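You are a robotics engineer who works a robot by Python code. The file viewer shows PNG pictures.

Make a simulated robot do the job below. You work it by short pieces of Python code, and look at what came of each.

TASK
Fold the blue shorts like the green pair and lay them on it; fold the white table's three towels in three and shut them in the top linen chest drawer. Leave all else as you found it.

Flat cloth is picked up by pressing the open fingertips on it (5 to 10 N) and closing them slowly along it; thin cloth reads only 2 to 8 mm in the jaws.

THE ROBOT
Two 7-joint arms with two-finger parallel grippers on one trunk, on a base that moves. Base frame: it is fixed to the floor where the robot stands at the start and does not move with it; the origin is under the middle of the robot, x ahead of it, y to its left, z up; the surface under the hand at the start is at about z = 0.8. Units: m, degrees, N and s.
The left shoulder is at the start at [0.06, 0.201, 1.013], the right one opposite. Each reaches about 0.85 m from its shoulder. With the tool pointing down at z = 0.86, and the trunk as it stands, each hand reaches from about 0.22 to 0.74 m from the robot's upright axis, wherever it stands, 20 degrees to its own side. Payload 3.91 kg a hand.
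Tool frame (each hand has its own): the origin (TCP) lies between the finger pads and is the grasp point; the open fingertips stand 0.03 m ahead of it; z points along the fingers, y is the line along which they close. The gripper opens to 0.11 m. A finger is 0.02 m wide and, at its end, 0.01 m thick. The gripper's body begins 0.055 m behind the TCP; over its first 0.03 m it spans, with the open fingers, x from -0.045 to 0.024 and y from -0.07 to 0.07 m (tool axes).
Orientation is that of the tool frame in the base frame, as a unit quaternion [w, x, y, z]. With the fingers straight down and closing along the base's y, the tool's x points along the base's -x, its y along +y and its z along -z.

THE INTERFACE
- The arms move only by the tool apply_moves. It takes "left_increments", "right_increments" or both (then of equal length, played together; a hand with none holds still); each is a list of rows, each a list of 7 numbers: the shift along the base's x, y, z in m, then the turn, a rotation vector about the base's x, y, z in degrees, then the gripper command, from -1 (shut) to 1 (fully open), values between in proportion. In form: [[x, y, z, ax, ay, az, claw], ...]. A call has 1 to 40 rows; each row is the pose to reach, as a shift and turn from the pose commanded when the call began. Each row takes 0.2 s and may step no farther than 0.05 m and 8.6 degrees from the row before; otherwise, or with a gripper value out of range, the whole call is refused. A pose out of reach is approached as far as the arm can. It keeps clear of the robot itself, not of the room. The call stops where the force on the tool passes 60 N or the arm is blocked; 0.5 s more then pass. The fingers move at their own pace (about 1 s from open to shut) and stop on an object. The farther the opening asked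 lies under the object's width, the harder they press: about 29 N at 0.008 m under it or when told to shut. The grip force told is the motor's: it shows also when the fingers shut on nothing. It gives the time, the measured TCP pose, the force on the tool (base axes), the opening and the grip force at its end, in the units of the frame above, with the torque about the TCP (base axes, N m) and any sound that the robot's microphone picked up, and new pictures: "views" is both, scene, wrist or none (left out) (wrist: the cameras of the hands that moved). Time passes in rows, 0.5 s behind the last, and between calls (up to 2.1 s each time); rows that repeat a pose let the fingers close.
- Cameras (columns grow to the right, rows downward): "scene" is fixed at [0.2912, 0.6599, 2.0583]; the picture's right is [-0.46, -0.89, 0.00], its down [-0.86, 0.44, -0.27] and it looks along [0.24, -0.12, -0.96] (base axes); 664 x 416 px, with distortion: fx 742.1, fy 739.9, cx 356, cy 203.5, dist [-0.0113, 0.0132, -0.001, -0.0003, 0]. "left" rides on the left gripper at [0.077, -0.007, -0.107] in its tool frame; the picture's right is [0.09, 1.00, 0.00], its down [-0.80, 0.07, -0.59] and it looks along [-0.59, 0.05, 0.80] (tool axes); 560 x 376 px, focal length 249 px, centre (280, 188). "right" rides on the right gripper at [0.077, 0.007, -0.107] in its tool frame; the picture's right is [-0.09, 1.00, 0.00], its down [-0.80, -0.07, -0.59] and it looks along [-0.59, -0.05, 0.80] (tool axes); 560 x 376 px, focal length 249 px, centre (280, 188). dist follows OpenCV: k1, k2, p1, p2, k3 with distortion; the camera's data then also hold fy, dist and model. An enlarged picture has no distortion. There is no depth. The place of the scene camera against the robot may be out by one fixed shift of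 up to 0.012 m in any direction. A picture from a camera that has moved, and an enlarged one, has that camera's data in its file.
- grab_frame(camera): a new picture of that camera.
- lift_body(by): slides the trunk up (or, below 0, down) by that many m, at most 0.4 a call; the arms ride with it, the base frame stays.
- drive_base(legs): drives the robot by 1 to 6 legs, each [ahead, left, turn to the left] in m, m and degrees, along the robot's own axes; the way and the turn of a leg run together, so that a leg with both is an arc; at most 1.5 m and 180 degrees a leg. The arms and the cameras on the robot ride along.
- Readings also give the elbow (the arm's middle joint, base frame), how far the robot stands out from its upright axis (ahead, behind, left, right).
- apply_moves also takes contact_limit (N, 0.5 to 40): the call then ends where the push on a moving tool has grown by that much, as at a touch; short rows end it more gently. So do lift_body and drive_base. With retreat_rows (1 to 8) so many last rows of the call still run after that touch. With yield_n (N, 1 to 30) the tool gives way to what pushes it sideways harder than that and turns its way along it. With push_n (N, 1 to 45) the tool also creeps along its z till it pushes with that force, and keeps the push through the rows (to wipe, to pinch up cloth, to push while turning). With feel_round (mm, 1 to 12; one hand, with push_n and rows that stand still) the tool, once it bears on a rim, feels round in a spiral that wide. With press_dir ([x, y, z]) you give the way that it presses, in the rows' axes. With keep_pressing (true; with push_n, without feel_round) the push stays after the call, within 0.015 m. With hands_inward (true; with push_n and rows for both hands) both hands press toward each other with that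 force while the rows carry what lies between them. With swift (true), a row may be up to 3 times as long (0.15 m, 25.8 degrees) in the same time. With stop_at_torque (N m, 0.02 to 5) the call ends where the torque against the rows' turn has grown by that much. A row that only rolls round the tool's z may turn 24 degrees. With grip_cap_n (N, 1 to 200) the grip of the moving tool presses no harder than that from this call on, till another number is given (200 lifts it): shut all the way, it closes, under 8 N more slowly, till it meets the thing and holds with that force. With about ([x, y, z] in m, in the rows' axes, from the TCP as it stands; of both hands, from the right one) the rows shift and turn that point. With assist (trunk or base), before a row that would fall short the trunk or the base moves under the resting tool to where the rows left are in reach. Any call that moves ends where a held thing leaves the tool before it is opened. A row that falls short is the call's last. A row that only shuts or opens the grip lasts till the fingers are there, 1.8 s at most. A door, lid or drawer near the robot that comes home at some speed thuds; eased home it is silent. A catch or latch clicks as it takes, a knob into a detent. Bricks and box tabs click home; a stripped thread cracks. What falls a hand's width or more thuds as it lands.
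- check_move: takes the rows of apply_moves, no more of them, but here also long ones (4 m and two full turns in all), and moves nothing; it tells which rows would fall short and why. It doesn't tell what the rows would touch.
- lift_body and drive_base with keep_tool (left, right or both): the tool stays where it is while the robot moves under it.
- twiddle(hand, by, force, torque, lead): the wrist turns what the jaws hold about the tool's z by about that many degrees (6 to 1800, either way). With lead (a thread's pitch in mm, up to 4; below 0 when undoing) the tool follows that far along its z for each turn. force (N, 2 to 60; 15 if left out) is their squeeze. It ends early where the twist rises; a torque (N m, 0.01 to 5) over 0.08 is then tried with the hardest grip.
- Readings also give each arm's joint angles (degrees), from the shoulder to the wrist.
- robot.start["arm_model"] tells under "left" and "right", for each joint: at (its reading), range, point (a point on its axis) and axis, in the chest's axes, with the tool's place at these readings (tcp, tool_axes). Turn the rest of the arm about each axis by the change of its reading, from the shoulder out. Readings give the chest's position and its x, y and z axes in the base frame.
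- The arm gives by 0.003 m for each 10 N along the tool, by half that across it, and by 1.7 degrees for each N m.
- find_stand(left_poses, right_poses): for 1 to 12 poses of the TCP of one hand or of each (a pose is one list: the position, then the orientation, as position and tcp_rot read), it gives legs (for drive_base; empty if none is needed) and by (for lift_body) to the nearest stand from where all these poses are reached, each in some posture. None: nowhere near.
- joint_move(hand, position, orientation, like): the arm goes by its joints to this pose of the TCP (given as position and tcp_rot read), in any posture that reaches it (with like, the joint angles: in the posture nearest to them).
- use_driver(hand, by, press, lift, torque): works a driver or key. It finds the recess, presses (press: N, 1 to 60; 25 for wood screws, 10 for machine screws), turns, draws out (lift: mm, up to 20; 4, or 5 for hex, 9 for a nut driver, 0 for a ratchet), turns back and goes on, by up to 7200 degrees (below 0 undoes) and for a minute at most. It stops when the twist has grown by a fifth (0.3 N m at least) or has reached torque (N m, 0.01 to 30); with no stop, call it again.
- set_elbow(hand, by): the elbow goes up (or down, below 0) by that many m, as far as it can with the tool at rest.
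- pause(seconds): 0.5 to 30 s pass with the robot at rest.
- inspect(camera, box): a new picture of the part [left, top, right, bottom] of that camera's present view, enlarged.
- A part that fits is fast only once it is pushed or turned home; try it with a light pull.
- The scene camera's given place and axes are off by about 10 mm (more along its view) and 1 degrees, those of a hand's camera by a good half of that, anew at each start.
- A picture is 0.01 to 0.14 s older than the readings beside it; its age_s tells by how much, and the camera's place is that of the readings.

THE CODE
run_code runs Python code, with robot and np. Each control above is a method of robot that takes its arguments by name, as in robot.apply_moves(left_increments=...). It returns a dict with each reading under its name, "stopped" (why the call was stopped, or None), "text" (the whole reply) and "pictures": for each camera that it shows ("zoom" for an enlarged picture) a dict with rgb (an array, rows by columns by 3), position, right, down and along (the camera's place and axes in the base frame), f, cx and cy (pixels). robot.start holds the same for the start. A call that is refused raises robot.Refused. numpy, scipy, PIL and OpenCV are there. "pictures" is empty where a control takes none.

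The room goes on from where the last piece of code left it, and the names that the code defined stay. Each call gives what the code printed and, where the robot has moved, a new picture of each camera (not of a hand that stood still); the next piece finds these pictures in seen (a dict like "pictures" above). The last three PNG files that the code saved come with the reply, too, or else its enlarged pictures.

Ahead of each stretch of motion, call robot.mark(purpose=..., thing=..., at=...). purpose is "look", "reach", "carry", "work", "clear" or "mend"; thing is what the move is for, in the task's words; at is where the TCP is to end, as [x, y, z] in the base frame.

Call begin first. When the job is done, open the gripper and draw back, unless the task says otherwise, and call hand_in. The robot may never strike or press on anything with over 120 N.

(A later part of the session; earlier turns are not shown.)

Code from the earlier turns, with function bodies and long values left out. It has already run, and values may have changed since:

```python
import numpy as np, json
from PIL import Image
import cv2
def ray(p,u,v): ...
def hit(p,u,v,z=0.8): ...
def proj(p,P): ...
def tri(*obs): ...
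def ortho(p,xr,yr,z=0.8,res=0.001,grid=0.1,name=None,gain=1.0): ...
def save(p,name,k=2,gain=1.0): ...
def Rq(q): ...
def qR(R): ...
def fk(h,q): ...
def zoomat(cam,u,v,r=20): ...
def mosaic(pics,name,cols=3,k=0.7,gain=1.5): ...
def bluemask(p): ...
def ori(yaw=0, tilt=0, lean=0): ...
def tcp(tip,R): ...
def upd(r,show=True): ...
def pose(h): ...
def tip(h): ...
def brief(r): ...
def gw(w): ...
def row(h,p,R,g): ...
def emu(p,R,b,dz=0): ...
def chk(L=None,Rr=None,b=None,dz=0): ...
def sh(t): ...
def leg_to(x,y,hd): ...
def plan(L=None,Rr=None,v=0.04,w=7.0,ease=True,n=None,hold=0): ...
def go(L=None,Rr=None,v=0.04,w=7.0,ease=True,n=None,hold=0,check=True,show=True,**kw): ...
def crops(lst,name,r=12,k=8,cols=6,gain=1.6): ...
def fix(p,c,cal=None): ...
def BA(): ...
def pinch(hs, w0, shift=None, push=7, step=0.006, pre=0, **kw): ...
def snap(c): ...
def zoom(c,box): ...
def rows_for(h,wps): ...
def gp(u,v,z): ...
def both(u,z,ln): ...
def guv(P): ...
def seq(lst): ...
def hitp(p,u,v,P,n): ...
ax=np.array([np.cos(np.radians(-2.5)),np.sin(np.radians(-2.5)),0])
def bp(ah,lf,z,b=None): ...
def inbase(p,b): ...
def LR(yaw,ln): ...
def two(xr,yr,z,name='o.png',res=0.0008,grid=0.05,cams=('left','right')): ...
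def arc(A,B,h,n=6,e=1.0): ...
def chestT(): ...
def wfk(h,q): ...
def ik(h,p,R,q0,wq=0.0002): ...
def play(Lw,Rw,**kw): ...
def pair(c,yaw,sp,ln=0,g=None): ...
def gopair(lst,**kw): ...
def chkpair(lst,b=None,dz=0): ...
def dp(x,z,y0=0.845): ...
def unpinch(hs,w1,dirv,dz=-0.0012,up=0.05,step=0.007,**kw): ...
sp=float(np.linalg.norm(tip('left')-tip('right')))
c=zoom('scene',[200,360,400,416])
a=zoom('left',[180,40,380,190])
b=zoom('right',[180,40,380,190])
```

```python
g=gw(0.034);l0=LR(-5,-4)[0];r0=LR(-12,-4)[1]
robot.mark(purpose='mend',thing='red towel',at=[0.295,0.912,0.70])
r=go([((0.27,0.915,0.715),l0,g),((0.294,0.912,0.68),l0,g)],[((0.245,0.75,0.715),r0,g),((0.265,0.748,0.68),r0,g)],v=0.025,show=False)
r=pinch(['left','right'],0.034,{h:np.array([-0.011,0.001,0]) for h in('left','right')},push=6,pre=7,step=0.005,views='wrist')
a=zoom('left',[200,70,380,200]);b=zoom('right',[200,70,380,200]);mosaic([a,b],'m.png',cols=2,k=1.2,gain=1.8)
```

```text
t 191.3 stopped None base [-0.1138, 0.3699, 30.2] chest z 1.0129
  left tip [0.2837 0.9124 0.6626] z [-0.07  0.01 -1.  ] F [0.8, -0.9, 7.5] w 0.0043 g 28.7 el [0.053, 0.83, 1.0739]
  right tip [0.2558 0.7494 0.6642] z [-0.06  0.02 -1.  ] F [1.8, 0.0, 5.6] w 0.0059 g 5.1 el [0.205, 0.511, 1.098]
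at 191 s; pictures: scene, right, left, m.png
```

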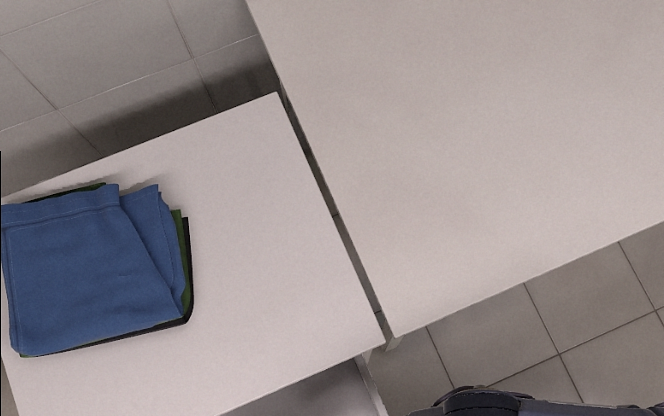

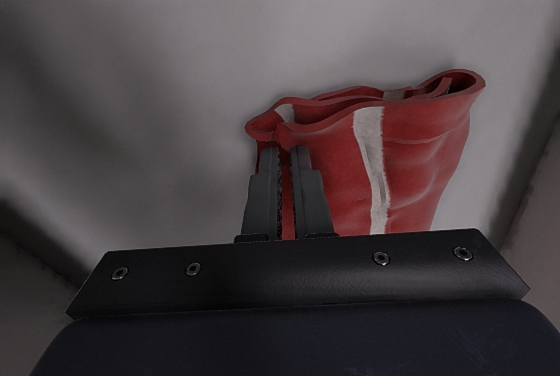

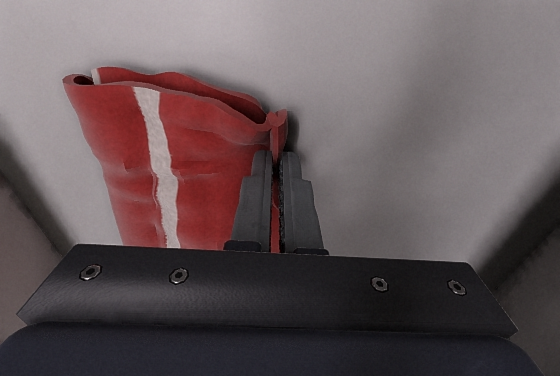

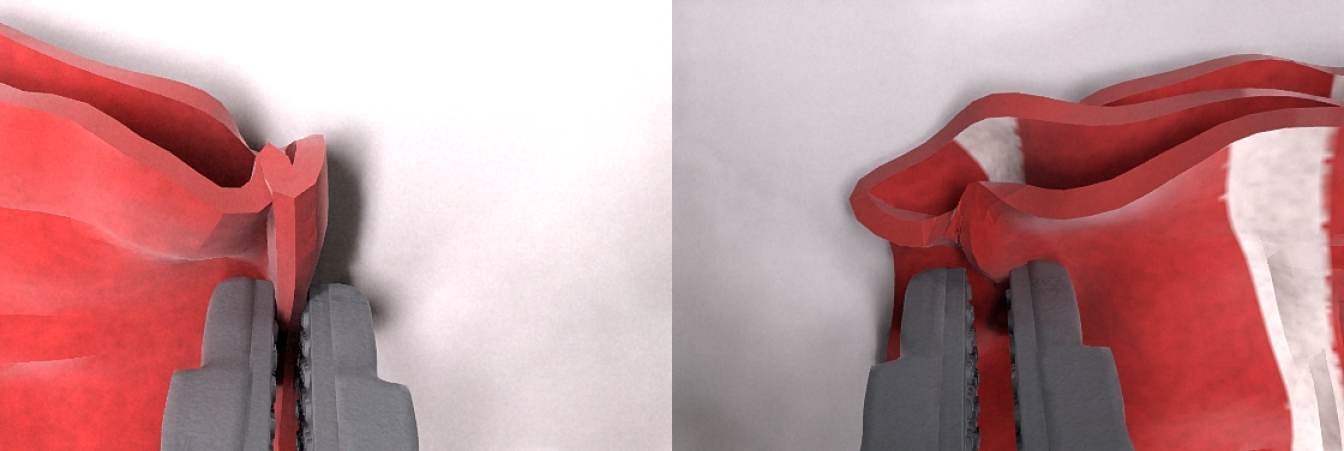

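```python
sp=0.17
robot.mark(purpose='mend',thing='red towel',at=[0.27,0.915,0.83])
r=gopair([(dp(0.262,0.72,0.833),-6,0.168),(dp(0.262,0.80,0.835),-2.4,sp)],v=0.022,views='wrist')
a=zoom('left',[160,20,400,200]);b=zoom('right',[160,20,400,200]);mosaic([a,b],'m.png',cols=2,k=1.3,gain=1.8)
```

```text
t 193.6 stopped None base [-0.1138, 0.3699, 30.2] chest z 1.0128
  left tip [0.2643 0.9188 0.7976] z [ 0. -0. -1.] F [-0.4, -0.3, -0.6] w 0.0039 g 29.4 el [-0.004, 0.828, 1.173]
  right tip [0.2568 0.748  0.7974] z [-0.01 -0.01 -1.  ] F [-0.1, 0.2, -0.5] w 0.0027 g 29.4 el [0.188, 0.481, 1.182]
at 194 s; pictures: scene, right, left, m.png
```

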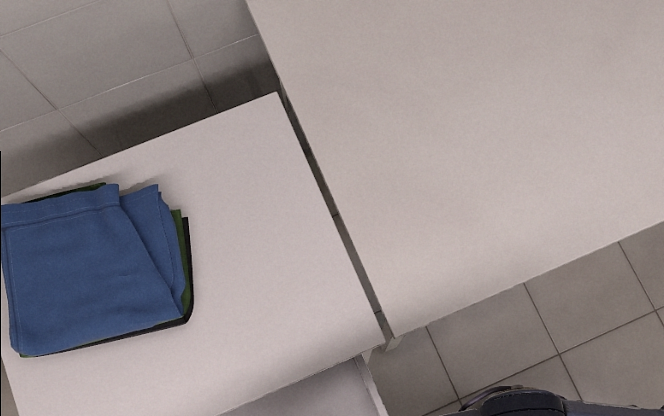

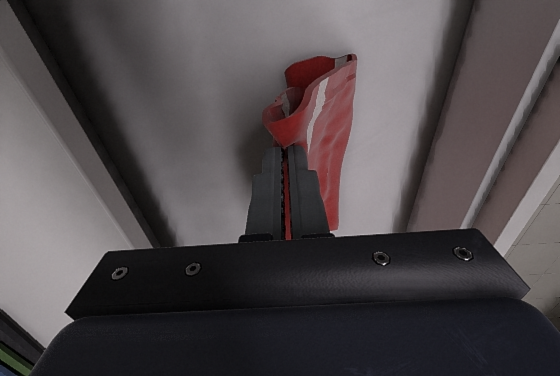

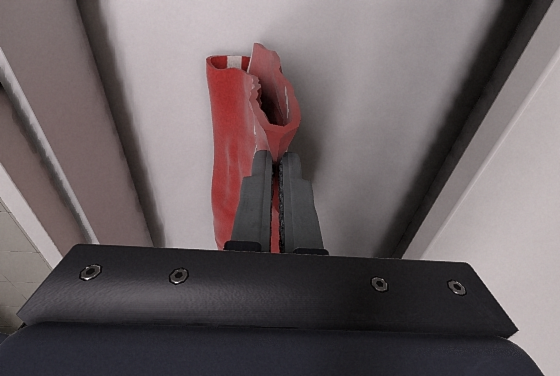

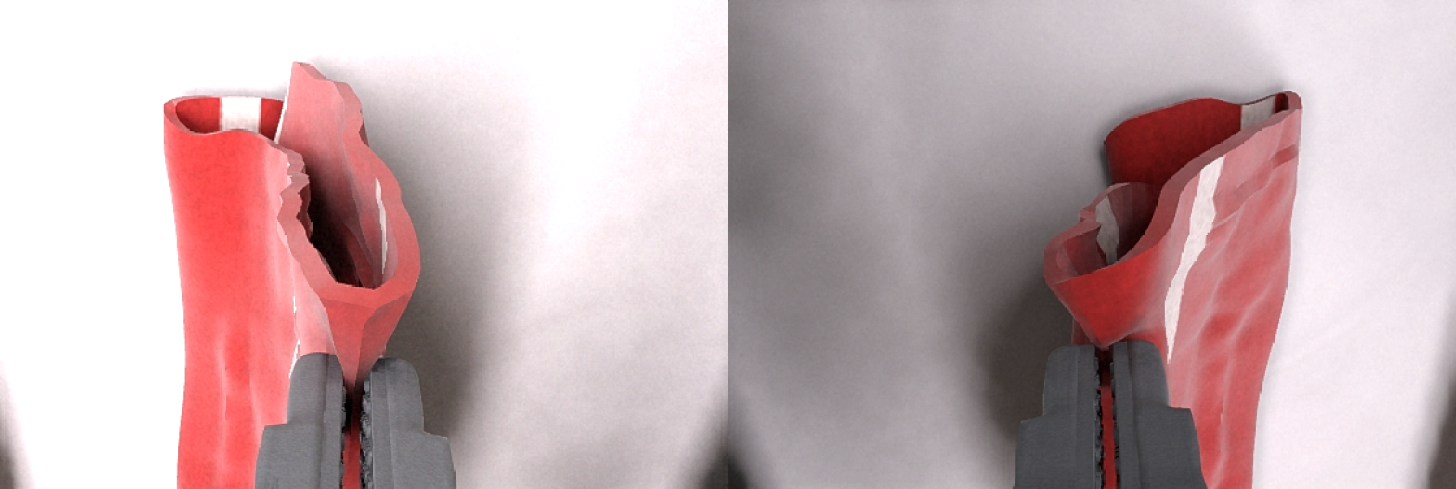

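```python
robot.mark(purpose='mend',thing='red towel',at=[0.315,0.915,1.03])
r=gopair([(dp(0.27,0.91,0.84),-2.4,sp),(dp(0.312,0.995,0.843),-2.4,sp)],v=0.03,hold=2,views='wrist')
a=zoom('left',[180,0,380,170]);b=zoom('right',[180,0,380,170]);mosaic([a,b],'m.png',cols=2,k=1.3,gain=1.8)
```

```text
t 197.2 stopped None base [-0.1138, 0.3699, 30.2] chest z 1.0128
  left tip [0.3155 0.924  0.9949] z [-0.  0. -1.] F [-0.5, -0.4, -0.6] w 0.0039 g 29.1 el [0.037, 0.783, 1.191]
  right tip [0.3085 0.7553 0.9949] z [ 0.01 -0.   -1.  ] F [-0.1, -0.1, -0.4] w 0.0027 g 28.8 el [0.186, 0.465, 1.205]
at 198 s; pictures: scene, right, left, m.png
```

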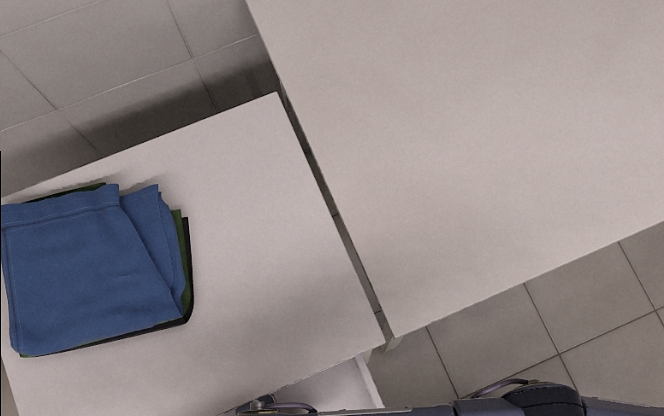

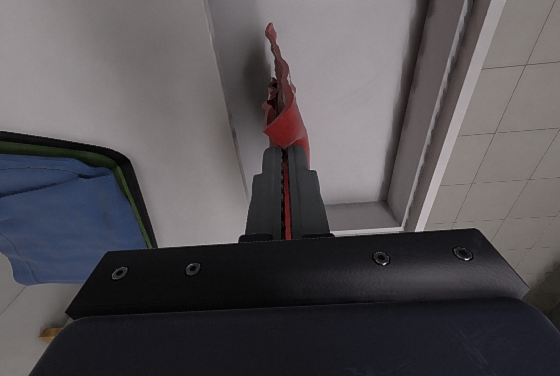

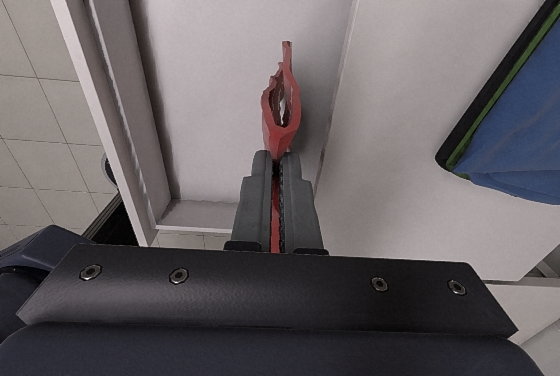

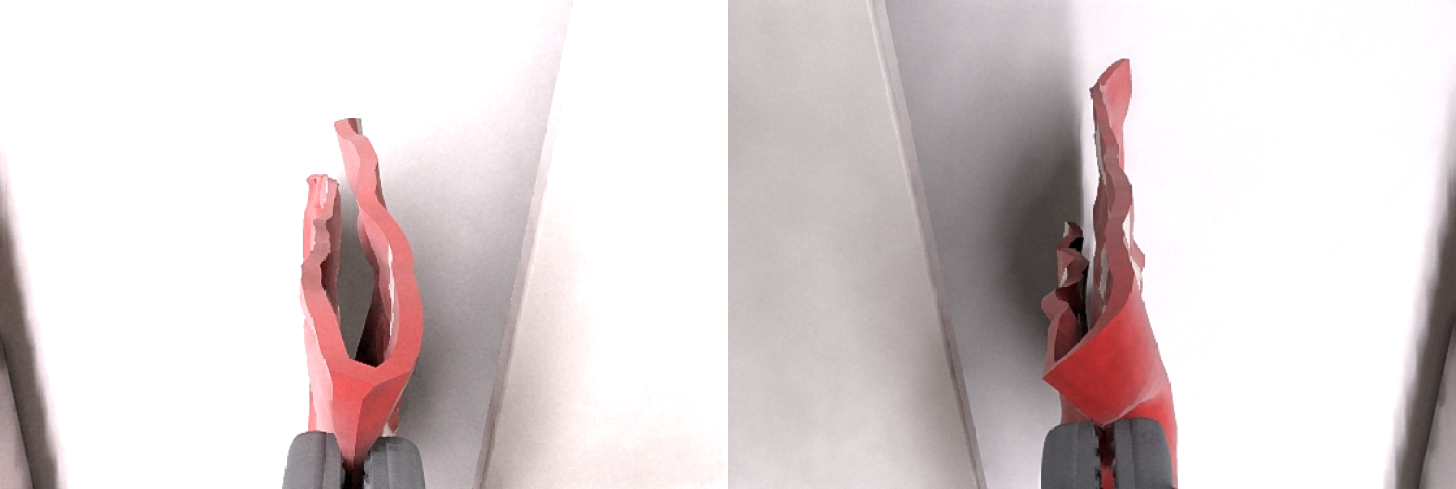

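```python
Lc=snap('left');Rc=snap('right')
print('flap L',hit(Lc,287,42,0.845).round(3),'long L',hit(Lc,280,62,0.685).round(3))
print('flap R',hit(Rc,272,80,0.835).round(3),'long R',hit(Rc,270,23,0.69).round(3))
print('top L',hit(Lc,281,130,0.99).round(3),'top R',hit(Rc,264,132,0.985).round(3))
a=zoom('left',[240,30,330,160]);b=zoom('right',[235,15,325,155]);mosaic([a,b],'m.png',cols=2,k=1.5,gain=1.8)
```

```text
flap L [0.323 0.973 0.845] long L [0.319 0.928 0.685]
flap R [0.32  0.743 0.835] long R [0.32  0.697 0.69 ]
top L [0.318 0.944 0.99 ] top R [0.321 0.74  0.985]
at 201 s; pictures: m.png
```

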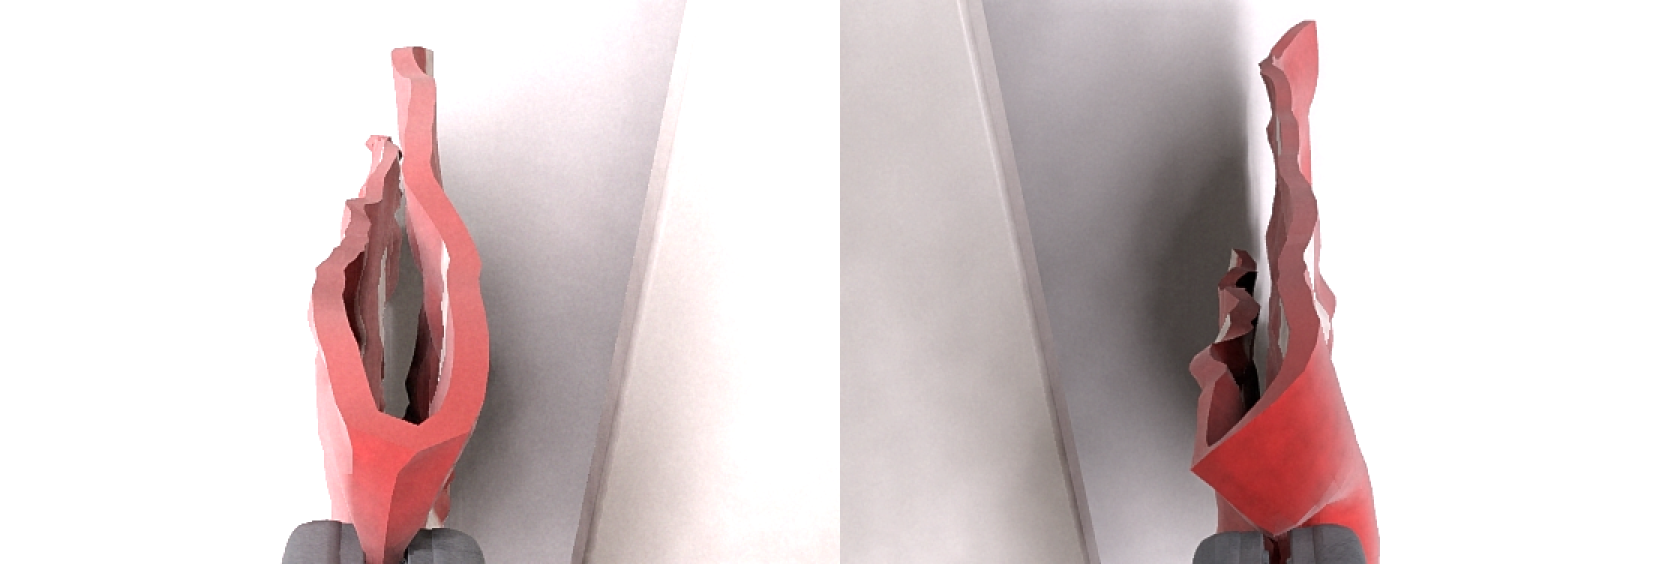

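```python
def pr(x,z,ln=0,dzr=0,dxr=0,y0=0.858):
    l,r_=pair(dp(x,z,y0),-2.4,sp,ln);return l,(r_[0]+[dxr,0,dzr],r_[1],r_[2])
def gopr(lst,**kw):
    W=[pr(*x) for x in lst];return go([w[0] for w in W],[w[1] for w in W],**kw)
robot.mark(purpose='mend',thing='red towel',at=[0.115,0.948,0.868])
r=gopr([(0.28,0.985,0,-0.008),(0.25,0.955,0,-0.01),(0.185,0.897,0,-0.008),(0.113,0.838,0,-0.004)],v=0.025,views='wrist')
two((0.03,0.4),(0.66,1.03),0.659,res=0.0005)
```

```text
t 204.4 stopped None base [-0.1138, 0.3699, 30.2] chest z 1.013
  left tip [0.1163 0.9479 0.8382] z [-0. -0. -1.] F [-0.1, -0.4, -0.3] w 0.0039 g 29.1 el [-0.116, 0.821, 1.243]
  right tip [0.1091 0.7775 0.8331] z [-0.  0. -1.] F [0.0, 0.1, -0.3] w 0.0027 g 29.0 el [0.111, 0.495, 1.209]
at 205 s; pictures: scene, right, left, o.png
```

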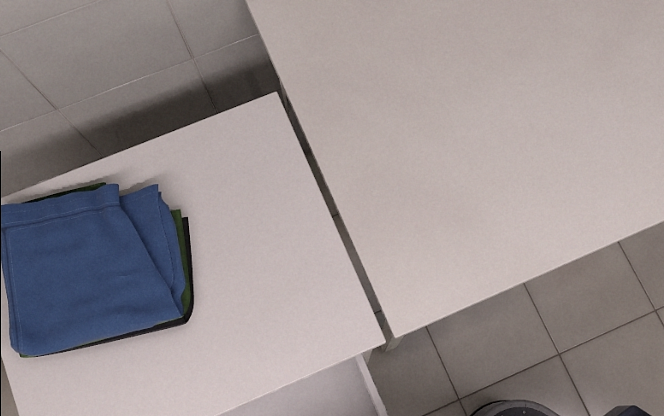

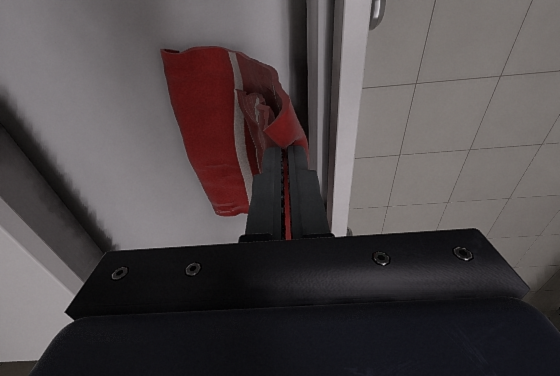

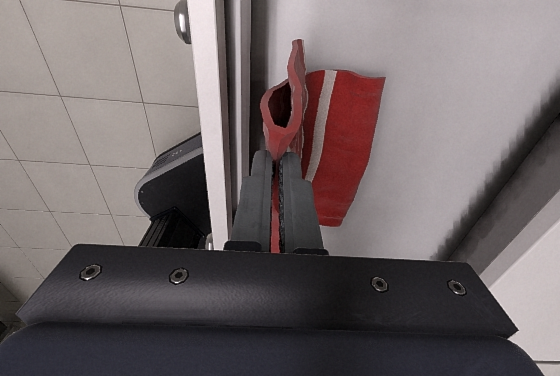

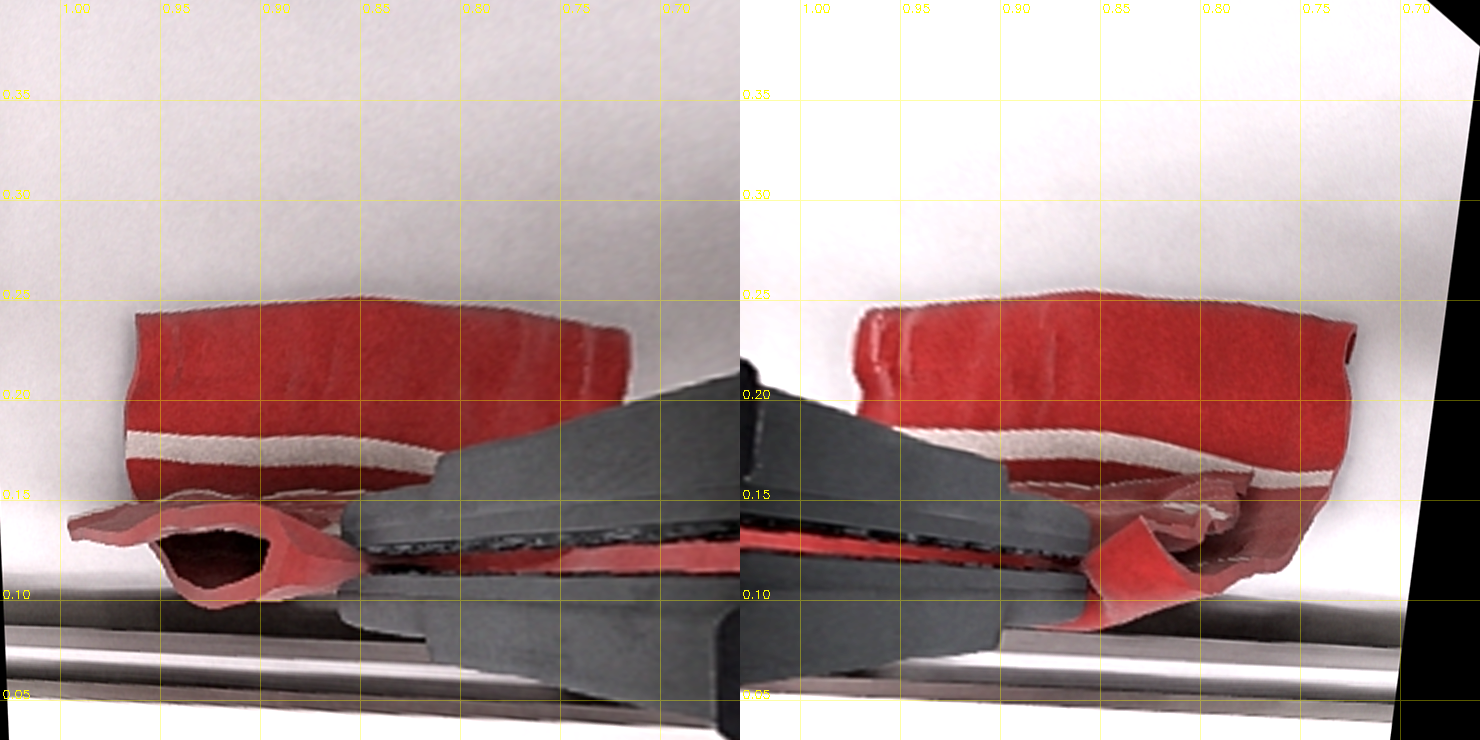

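```python
a=zoom('left',[300,50,400,110]);b=zoom('right',[150,30,250,90]);mosaic([a,b],'m.png',cols=2,k=1.5,gain=2.0)
```

```text
at 205 s; pictures: m.png
```

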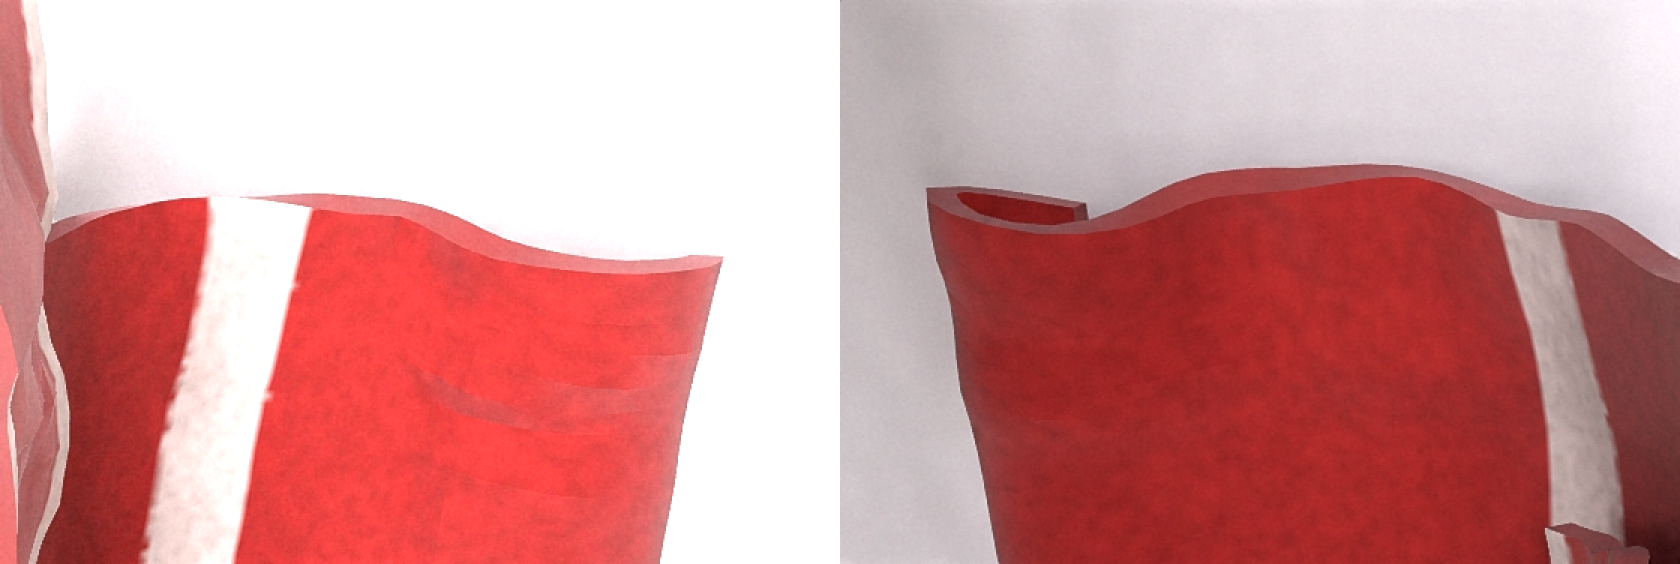

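```python
def simchain(keys,L=0.305,curl=25,mu=0.25,drag=1.0,lb=0.012,tau=0.07,T=None,z0=0.657):
    # keys: rows (x,z) each 0.2 s; batch over parameter arrays
    curl,mu,drag,lb,tau,L=np.broadcast_arrays(*[np.atleast_1d(np.array(a,float)) for a in(curl,mu,drag,lb,tau,L)]);B=len(curl)
    N=30;ds=(L/N)[:,None];keys=np.array(keys,float);dt=2.5e-4;T=T or 0.2*len(keys)+0.6
    th0=np.zeros((B,N-1));th0[:,-3]=-np.radians(curl)*0.6;th0[:,-2]=-np.radians(curl)*0.4
    P=np.zeros((B,N+1,2));P[:,:,0]=keys[0,0];P[:,:,1]=keys[0,1]-ds*np.arange(N+1);V=np.zeros_like(P)
    h1=np.tile(keys[0],(B,1));h2=h1.copy();ks=9.81*L[:,None]/ds**2/0.012;kb=9.81*lb[:,None]**3/ds**2;tt=np.arange(len(keys))*0.2;out=[]
    for i in range(-1600,int(T/dt)):
        t=i*dt;aim=np.array([np.interp(t,tt,keys[:,0]),np.interp(t,tt,keys[:,1])])
        h1+=(aim-h1)*dt/tau[:,None];h2+=(h1-h2)*dt/tau[:,None];P[:,0]=h2
        E=np.diff(P,axis=1);l=np.linalg.norm(E,axis=2);e=E/l[...,None];n=np.stack([-e[...,1],e[...,0]],-1);dV=np.diff(V,axis=1)
        f=(ks*(l-ds)+600*(dV*e).sum(-1))[...,None]*e
        ang=np.arctan2(e[:,:-1,0]*e[:,1:,1]-e[:,:-1,1]*e[:,1:,0],(e[:,:-1]*e[:,1:]).sum(-1));om=(dV*n).sum(-1)/l
        M=kb*((ang-th0)+0.01*np.diff(om,axis=1));Ms=np.zeros((B,N));Ms[:,:-1]-=M;Ms[:,1:]+=M
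        f+=(Ms/l)[...,None]*n
        A=np.zeros_like(P);A[:,:-1]+=f;A[:,1:]-=f;A[...,1]-=9.81;A-=(drag[:,None,None] if i>=0 else 20)*V
        V+=A*dt;V[:,0]=(h1-h2)/tau[:,None]
        pen=(P[...,1]+V[...,1]*dt<z0);dv=np.where(pen,(z0-P[...,1])/dt-V[...,1],0);V[...,1]+=dv
        V[...,0]-=np.sign(V[...,0])*np.minimum(np.abs(V[...,0]),mu[:,None]*np.maximum(dv,0));P[:,1:]+=V[:,1:]*dt
        if i>=0 and i%200==0:out.append(P.copy())
    return np.array(out)
import itertools,time
par=np.array(list(itertools.product([15,30,45],[0.25],[0.5,3],[0.012],[0.05,0.11],[0.295,0.31])))
def test(keys,name):
    t=time.time();o=simchain(keys,curl=par[:,0],mu=par[:,1],drag=par[:,2],lb=par[:,3],tau=par[:,4],L=par[:,5])
    tuck=o[-1,:,:,0].max(1)-o[-1,:,-1,0];print(name,'tuck cm',(tuck*100).round(0).astype(int).tolist(),'hem',o[-1,:,-1,0].min().round(2),o[-1,:,-1,0].max().round(2),'max x',o[...,0].max().round(3),round(time.time()-t,1));return o
slow=[(0.312,0.995),(0.30,0.992),(0.28,0.983)]+[(0.262-0.0186*i,0.967-0.016*i) for i in range(9)]
o=test(slow,'slow')
o=test([(0.17,0.99),(0.23,0.99),(0.29,0.99),(0.23,0.945),(0.17,0.89),(0.113,0.838)],'swing')
o=test([(0.30,0.99),(0.22,0.975),(0.14,0.90),(0.113,0.838)],'fast')
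```

```text
slow tuck cm [0, 0, 0, 0, 0, 0, 0, 0, 0, 0, 1, 0, 0, 0, 0, 0, 2, 0, 2, 0, 2, 0, 2, 0] hem 0.22 0.27 max x 0.313 1.5
swing tuck cm [0, 0, 0, 0, 0, 0, 0, 0, 0, 0, 0, 0, 0, 0, 0, 0, 0, 0, 0, 0, 0, 0, 0, 0] hem 0.15 0.27 max x 0.387 1.0
fast tuck cm [0, 0, 0, 0, 0, 0, 0, 0, 0, 0, 0, 0, 0, 0, 0, 0, 0, 0, 0, 0, 0, 0, 0, 0] hem 0.16 0.24 max x 0.301 0.8
at 205 s; pictures: none, as the robot has not moved
```

```python
def draw(o,idx,name=None):
    t=[]
    for b in idx:
        im=np.full((420,450,3),255,np.uint8);X=lambda p:(int(p[0]*1000),int(420-(p[1]-0.62)*1000))
        cv2.line(im,X((0,0.657)),X((0.45,0.657)),(0,0,0));cv2.line(im,X((0.085,0.657)),X((0.085,0.777)),(0,0,0));cv2.rectangle(im,X((0.385,0.8)),X((0.45,0.777)),(0,0,0))
        for k in range(0,len(o),2):
            c=(int(255*k/len(o)),60,int(255-255*k/len(o)));cv2.polylines(im,[np.array([X(p) for p in o[k,b]],np.int32)],False,c,1,cv2.LINE_AA)
        cv2.polylines(im,[np.array([X(p) for p in o[-1,b]],np.int32)],False,(0,160,0),2,cv2.LINE_AA);cv2.putText(im,str(par[b].tolist()),(3,12),0,0.4,(0,0,0));t.append(im)
    return np.hstack(t)
par=np.array(list(itertools.product([30,55],[0.3],[1,5],[0.012],[0.08],[0.305])))
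o1=test(slow,'slow');o2=test([(0.17,0.99),(0.23,0.99),(0.29,0.99),(0.23,0.945),(0.17,0.89),(0.113,0.838)],'swing');o3=test([(0.30,0.99),(0.22,0.975),(0.14,0.90),(0.113,0.838)],'fast')
Image.fromarray(np.vstack([draw(o,range(4)) for o in(o1,o2,o3)])).save('sim.png')
```

```text
slow tuck cm [0, 0, 0, 0] hem 0.25 0.27 max x 0.314 0.9
swing tuck cm [0, 0, 0, 1] hem 0.22 0.27 max x 0.358 0.6
fast tuck cm [0, 0, 0, 0] hem 0.21 0.26 max x 0.302 0.5
at 205 s; pictures: sim.png
```

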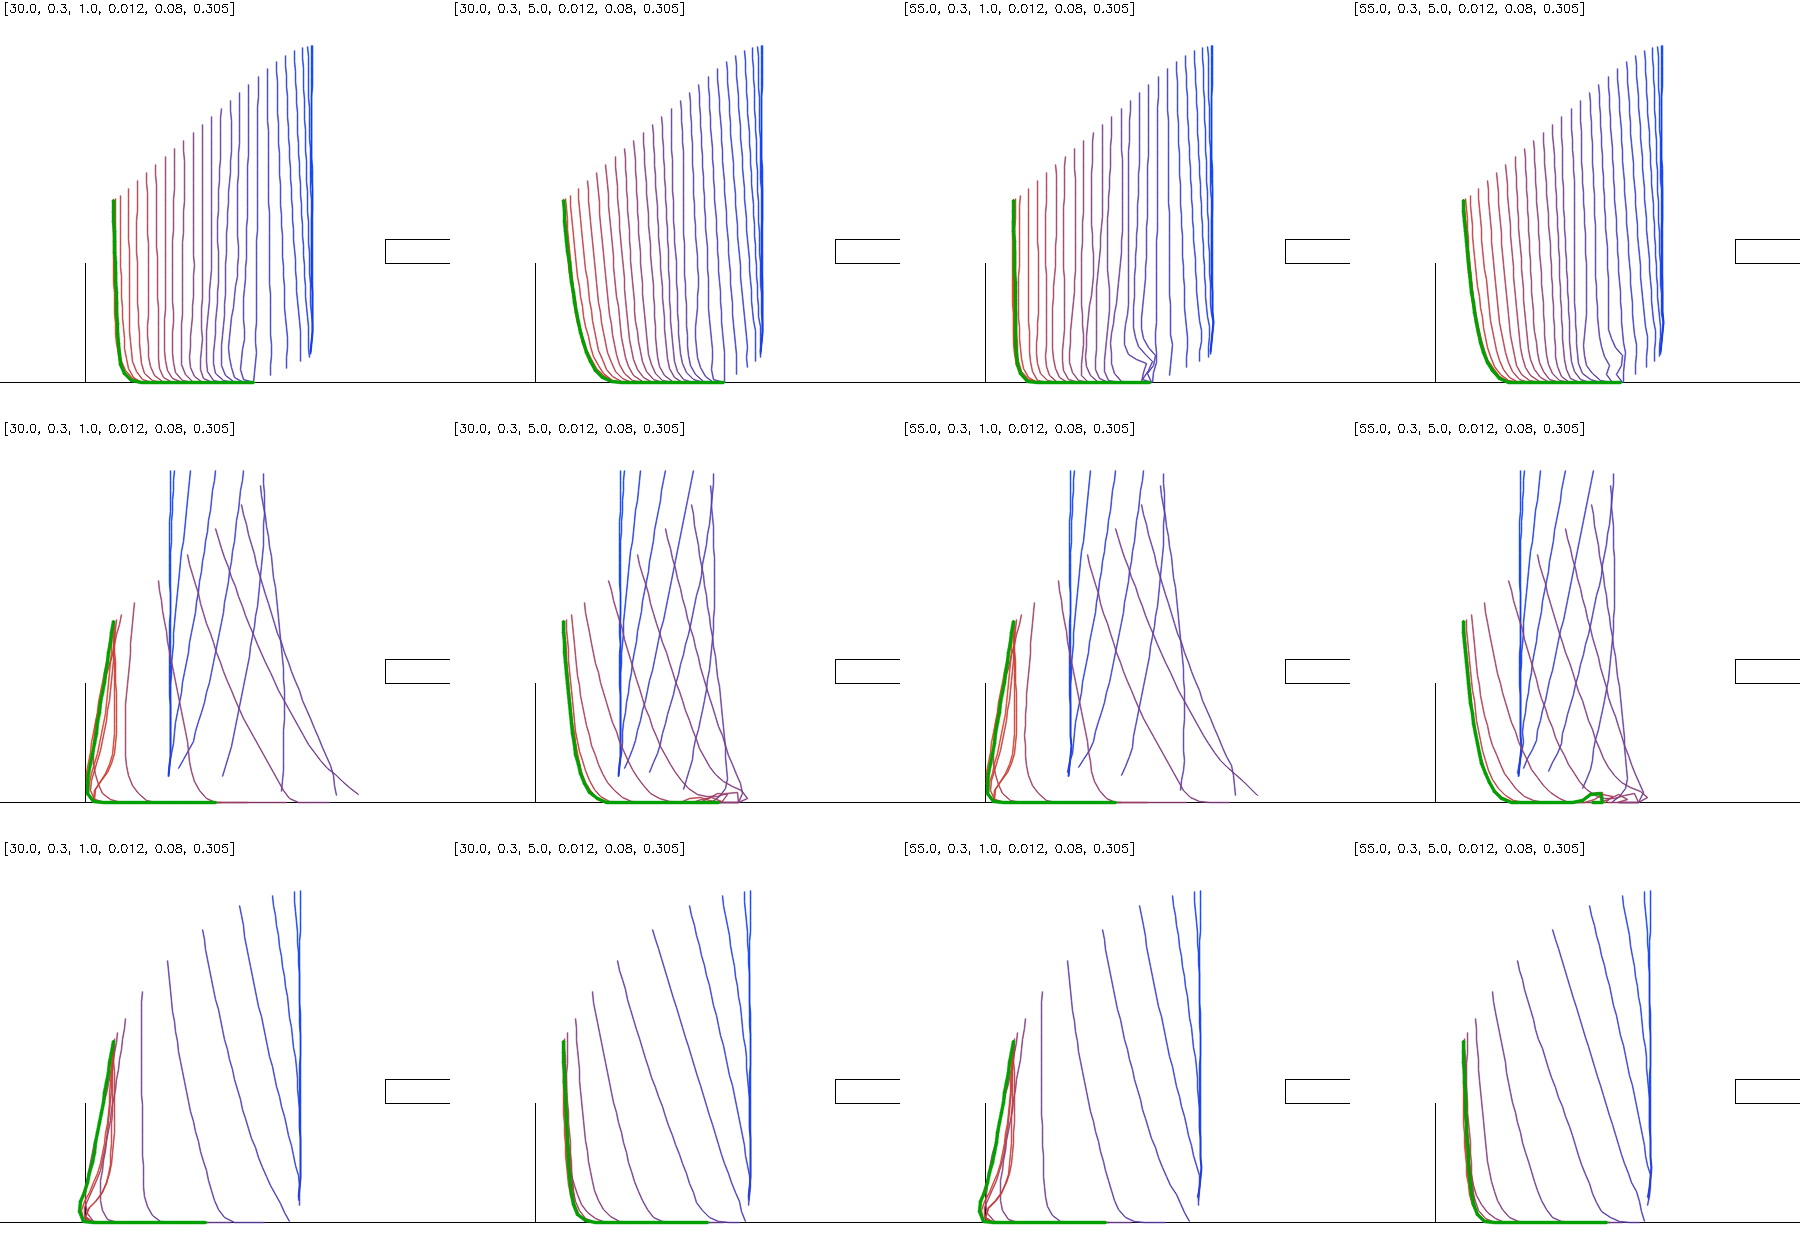

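```python
par=np.array(list(itertools.product([35,60],[0.12,0.25],[1,4],[0.013,0.02],[0.08],[0.30,0.315])))
o1=test(slow,'slow')
C={'A':[(0.32,0.995),(0.27,0.985),(0.22,0.95),(0.18,0.91),(0.15,0.875),(0.13,0.85),(0.118,0.838)],
'B':[(0.32,0.995),(0.25,0.98),(0.195,0.925),(0.16,0.885),(0.135,0.856),(0.118,0.838)],
'C':[(0.33,0.995),(0.24,0.985),(0.18,0.92),(0.15,0.88),(0.13,0.853),(0.118,0.838)],
'D':[(0.33,0.995),(0.30,0.995),(0.215,0.97),(0.17,0.905),(0.145,0.87),(0.128,0.85),(0.118,0.838)],
'E':[(0.22,0.995),(0.27,0.995),(0.31,0.995),(0.26,0.97),(0.21,0.92),(0.175,0.89),(0.15,0.868),(0.13,0.85),(0.118,0.838)],
'F':[(0.20,0.995),(0.26,0.995),(0.31,0.995),(0.25,0.97),(0.20,0.915),(0.17,0.885),(0.148,0.865),(0.13,0.85),(0.118,0.838)]}
OO={k:test(v,k) for k,v in C.items()}
```

```text
slow tuck cm [5, 0, 13, 14, 3, 0, 11, 10, 1, 0, 0, 2, 0, 0, 0, 0, 2, 4, 13, 14, 2, 2, 11, 9, 2, 0, 2, 2, 2, 2, 2, 2] hem -0.0 0.29 max x 0.316 1.8
A tuck cm [0, 0, 13, 0, 0, 0, 0, 0, 0, 0, 0, 0, 0, 0, 0, 0, 0, 0, 12, 2, 0, 0, 2, 2, 0, 0, 2, 0, 0, 0, 2, 0] hem 0.01 0.28 max x 0.324 1.3
B tuck cm [0, 0, 0, 0, 0, 0, 0, 0, 0, 0, 0, 0, 0, 0, 0, 0, 0, 0, 0, 0, 0, 0, 0, 0, 0, 0, 0, 0, 0, 0, 0, 0] hem 0.2 0.28 max x 0.324 1.2
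C tuck cm [0, 0, 0, 0, 0, 0, 0, 0, 0, 0, 0, 0, 0, 0, 0, 0, 0, 0, 0, 0, 0, 0, 0, 0, 0, 0, 0, 0, 0, 0, 0, 0] hem 0.17 0.26 max x 0.334 1.2
D tuck cm [0, 0, 0, 0, 0, 0, 0, 0, 0, 0, 0, 0, 0, 0, 0, 0, 0, 0, 0, 3, 0, 0, 0, 0, 0, 0, 0, 0, 0, 0, 0, 0] hem 0.17 0.27 max x 0.334 1.3
E tuck cm [0, 0, 0, 0, 0, 2, 0, 2, 0, 0, 0, 0, 0, 0, 0, 0, 0, 0, 0, 0, 0, 2, 0, 2, 0, 0, 0, 0, 0, 1, 0, 2] hem 0.18 0.29 max x 0.365 1.5
F tuck cm [0, 0, 0, 0, 0, 0, 0, 0, 0, 0, 0, 0, 0, 0, 0, 0, 0, 0, 0, 0, 0, 0, 0, 0, 0, 0, 0, 0, 0, 0, 0, 0] hem 0.16 0.29 max x 0.376 1.5
at 205 s; pictures: none, as the robot has not moved
```

```python
robot.mark(purpose='mend',thing='red towel',at=[0.32,0.94,1.025])
r=gopr([(0.19,0.915,0,-0.006),(0.27,0.985,0,-0.008),(0.32,0.997,0,-0.008)],v=0.025,hold=4,views='wrist')
a=zoom('left',[240,30,330,110]);b=zoom('right',[235,5,325,85]);mosaic([a,b],'m.png',cols=2,k=1.5,gain=1.8)
```

```text
t 209.5 stopped None base [-0.1138, 0.3699, 30.2] chest z 1.013
  left tip [0.3242 0.9403 0.997 ] z [ 0.  0. -1.] F [-0.3, -0.6, -0.5] w 0.0039 g 28.7 el [0.061, 0.78, 1.165]
  right tip [0.3162 0.7696 0.9891] z [ 0. -0. -1.] F [0.0, 0.2, -0.6] w 0.0027 g 28.8 el [0.188, 0.486, 1.175]
at 211 s; pictures: scene, right, left, m.png
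```

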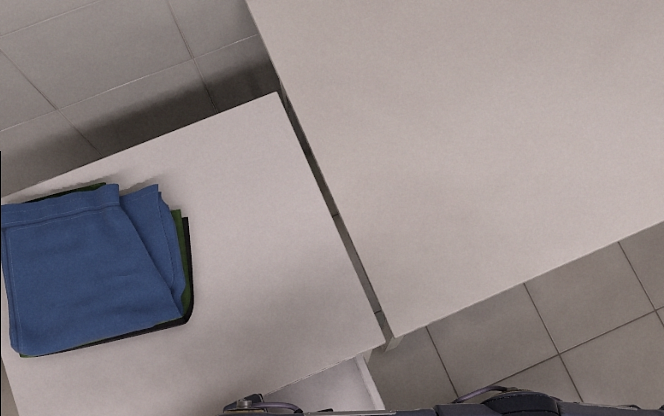

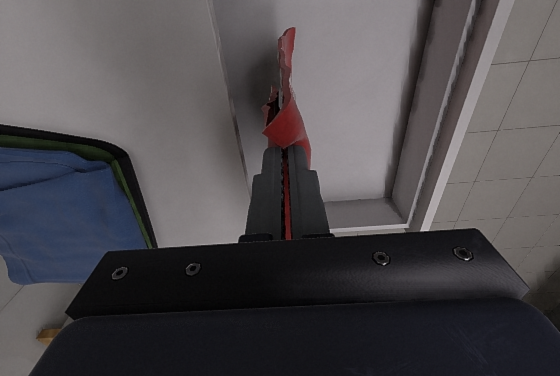

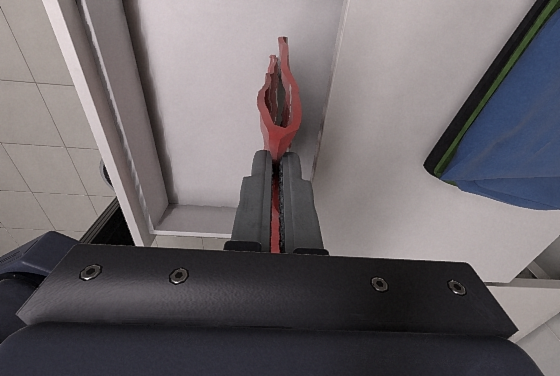

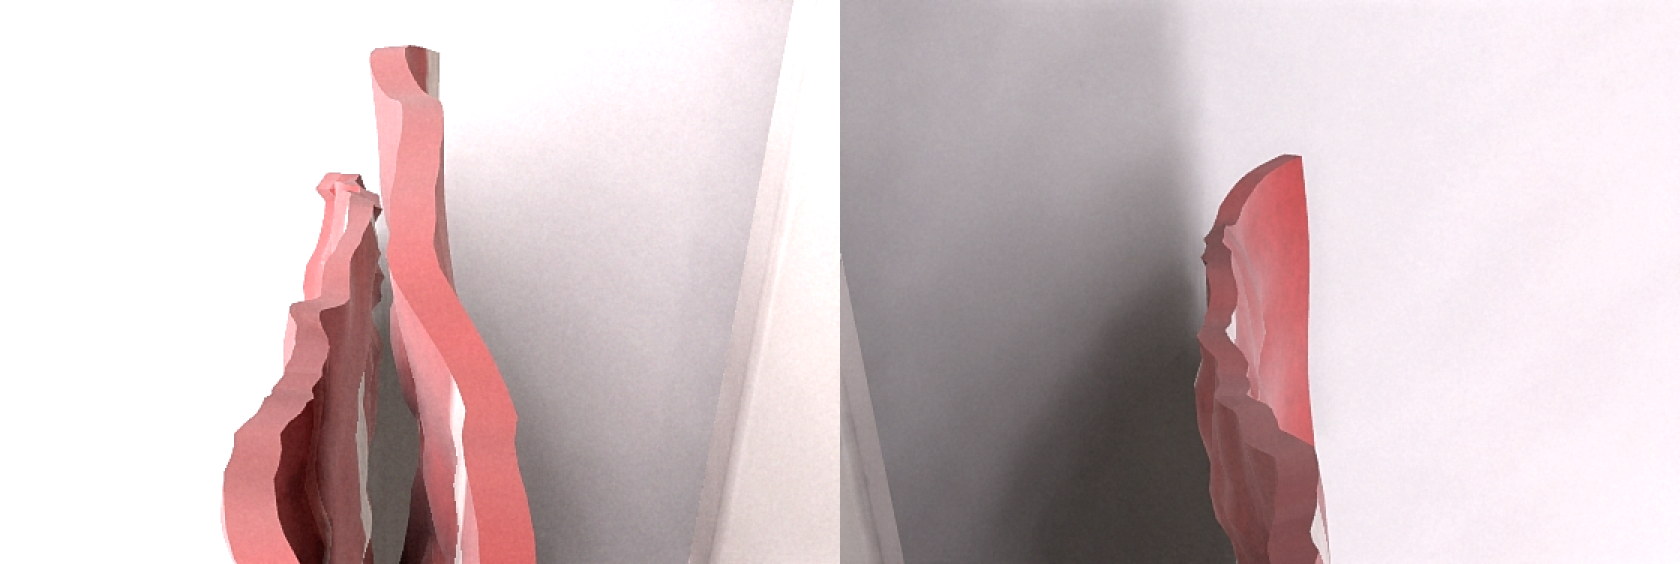

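```python
a=zoom('left',[230,20,330,170]);b=zoom('right',[235,10,335,160]);mosaic([a,b],'m.png',cols=2,k=1.5,gain=1.8)
c=zoom('scene',[190,370,330,416]);save(c,'c.png',1.5,1.5)
Rc=snap('right');Lc=snap('left')
print([hit(Rc,u,v,0.69).round(3) for u,v in[(294,28),(297,72),(279,40)]],[hit(Lc,u,v,0.69).round(3) for u,v in[(272,56),(270,78)]])
```

```text
[array([0.293, 0.721, 0.69 ]), array([0.294, 0.782, 0.69 ]), array([0.317, 0.733, 0.69 ])] [array([0.316, 0.953, 0.69 ]), array([0.314, 0.92 , 0.69 ])]
at 211 s; pictures: m.png, c.png
```

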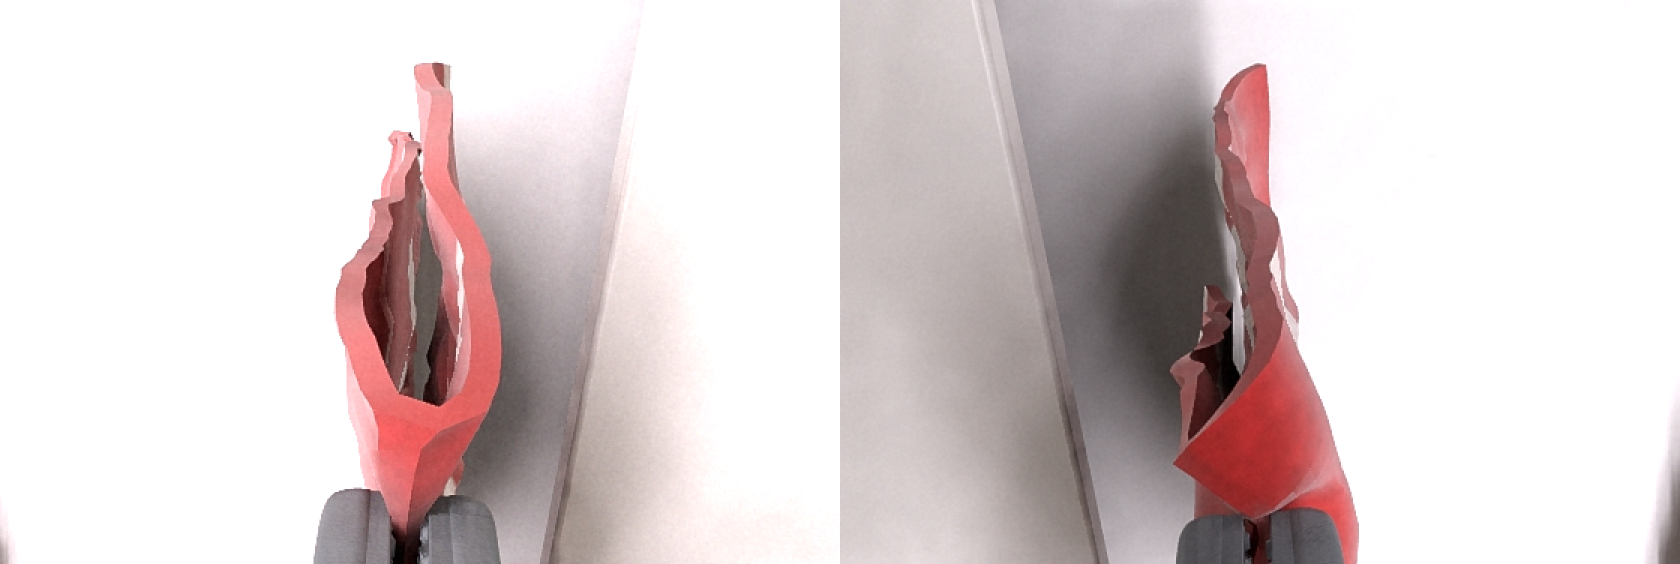

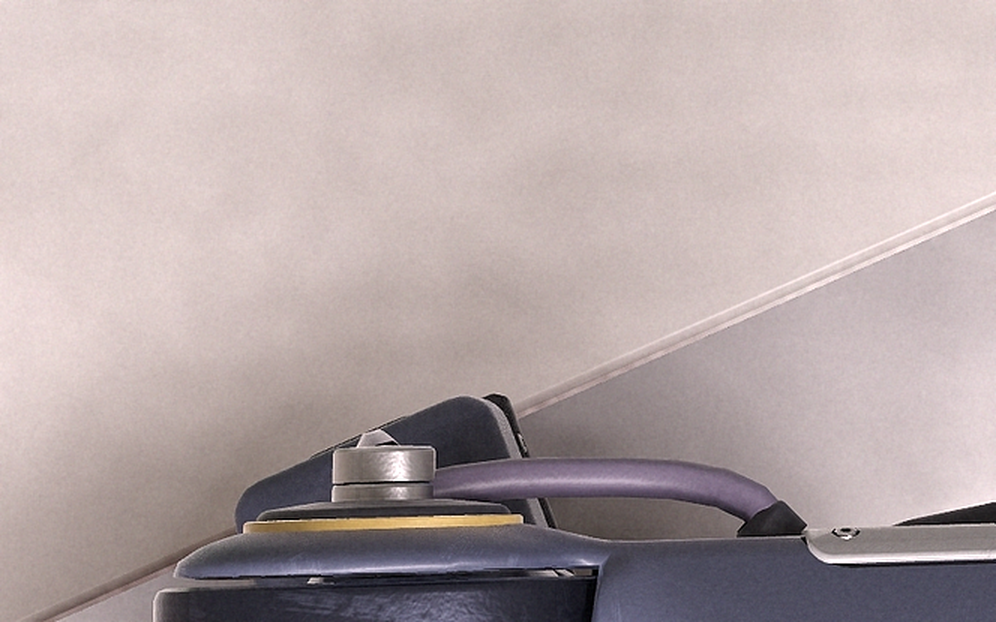

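```python
robot.mark(purpose='mend',thing='red towel',at=[0.325,0.94,1.06])
r=gopr([(0.322,1.032,0,-0.008)],v=0.02,hold=4,views='wrist')
a=zoom('left',[230,20,330,170]);b=zoom('right',[235,10,335,160]);mosaic([a,b],'m.png',cols=2,k=1.5,gain=1.8)
```

```text
Traceback (most recent call last):
  File "code90", line 3, in <module>
    r=gopr([(0.322,1.032,0,-0.008)],v=0.02,hold=4,views='wrist')
  File "code83", line 5, in gopr
    W=[pr(*x) for x in lst];return go([w[0] for w in W],[w[1] for w in W],**kw)
                                   ~~^^^^^^^^^^^^^^^^^^^^^^^^^^^^^^^^^^^^^^^^^^
  File "code11", line 42, in go
    raise RuntimeError('NOT MOVED: '+t)
RuntimeError: NOT MOVED: left hand would fall short: row 3, 4, 5, 6, 7, 8 (row 3: joint 4 at its end (1 is at the shoulder); short by 0.009 m and 0.0 degrees; the last pose is in reach with the trunk moved by 0.05 m; with assist the robot looks for a place from which the rows are in reach)
right hand would fall short: row 4, 5, 6 (row 4: joint 4 at its end (1 is at the shoulder); short by 0.005 m and 0.0 degrees; the last pose is in reach with the trunk moved by 0.05 m; with assist the robot looks for a place from which the rows are in reach)
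at 211 s; pictures: scene
```

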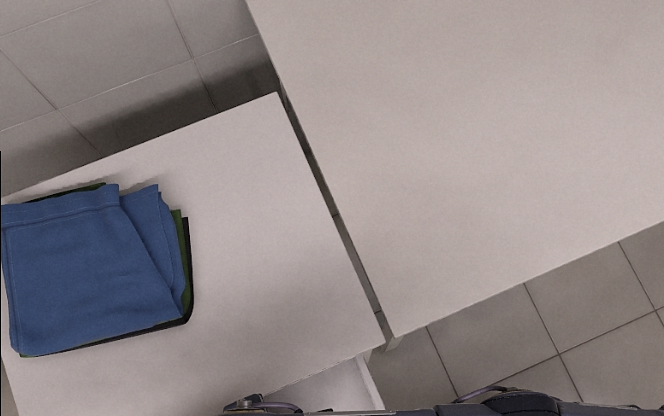

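```python
r=gopr([(0.32,1.03,12,-0.008)],v=0.02,hold=4,views='wrist')
a=zoom('left',[200,20,330,170]);b=zoom('right',[235,10,365,160]);mosaic([a,b],'m.png',cols=2,k=1.5,gain=1.8)
```

```text
t 213.0 stopped None base [-0.1138, 0.3699, 30.2] chest z 1.013
  left tip [0.3232 0.938  1.0297] z [ 0.21 -0.01 -0.98] F [0.0, -0.5, -0.6] w 0.0039 g 28.9 el [-0.001, 0.795, 1.214]
  right tip [0.3163 0.7689 1.0223] z [ 0.21 -0.01 -0.98] F [-0.2, 0.5, -0.2] w 0.0027 g 29.1 el [0.159, 0.477, 1.208]
at 214 s; pictures: scene, right, left, m.png
```

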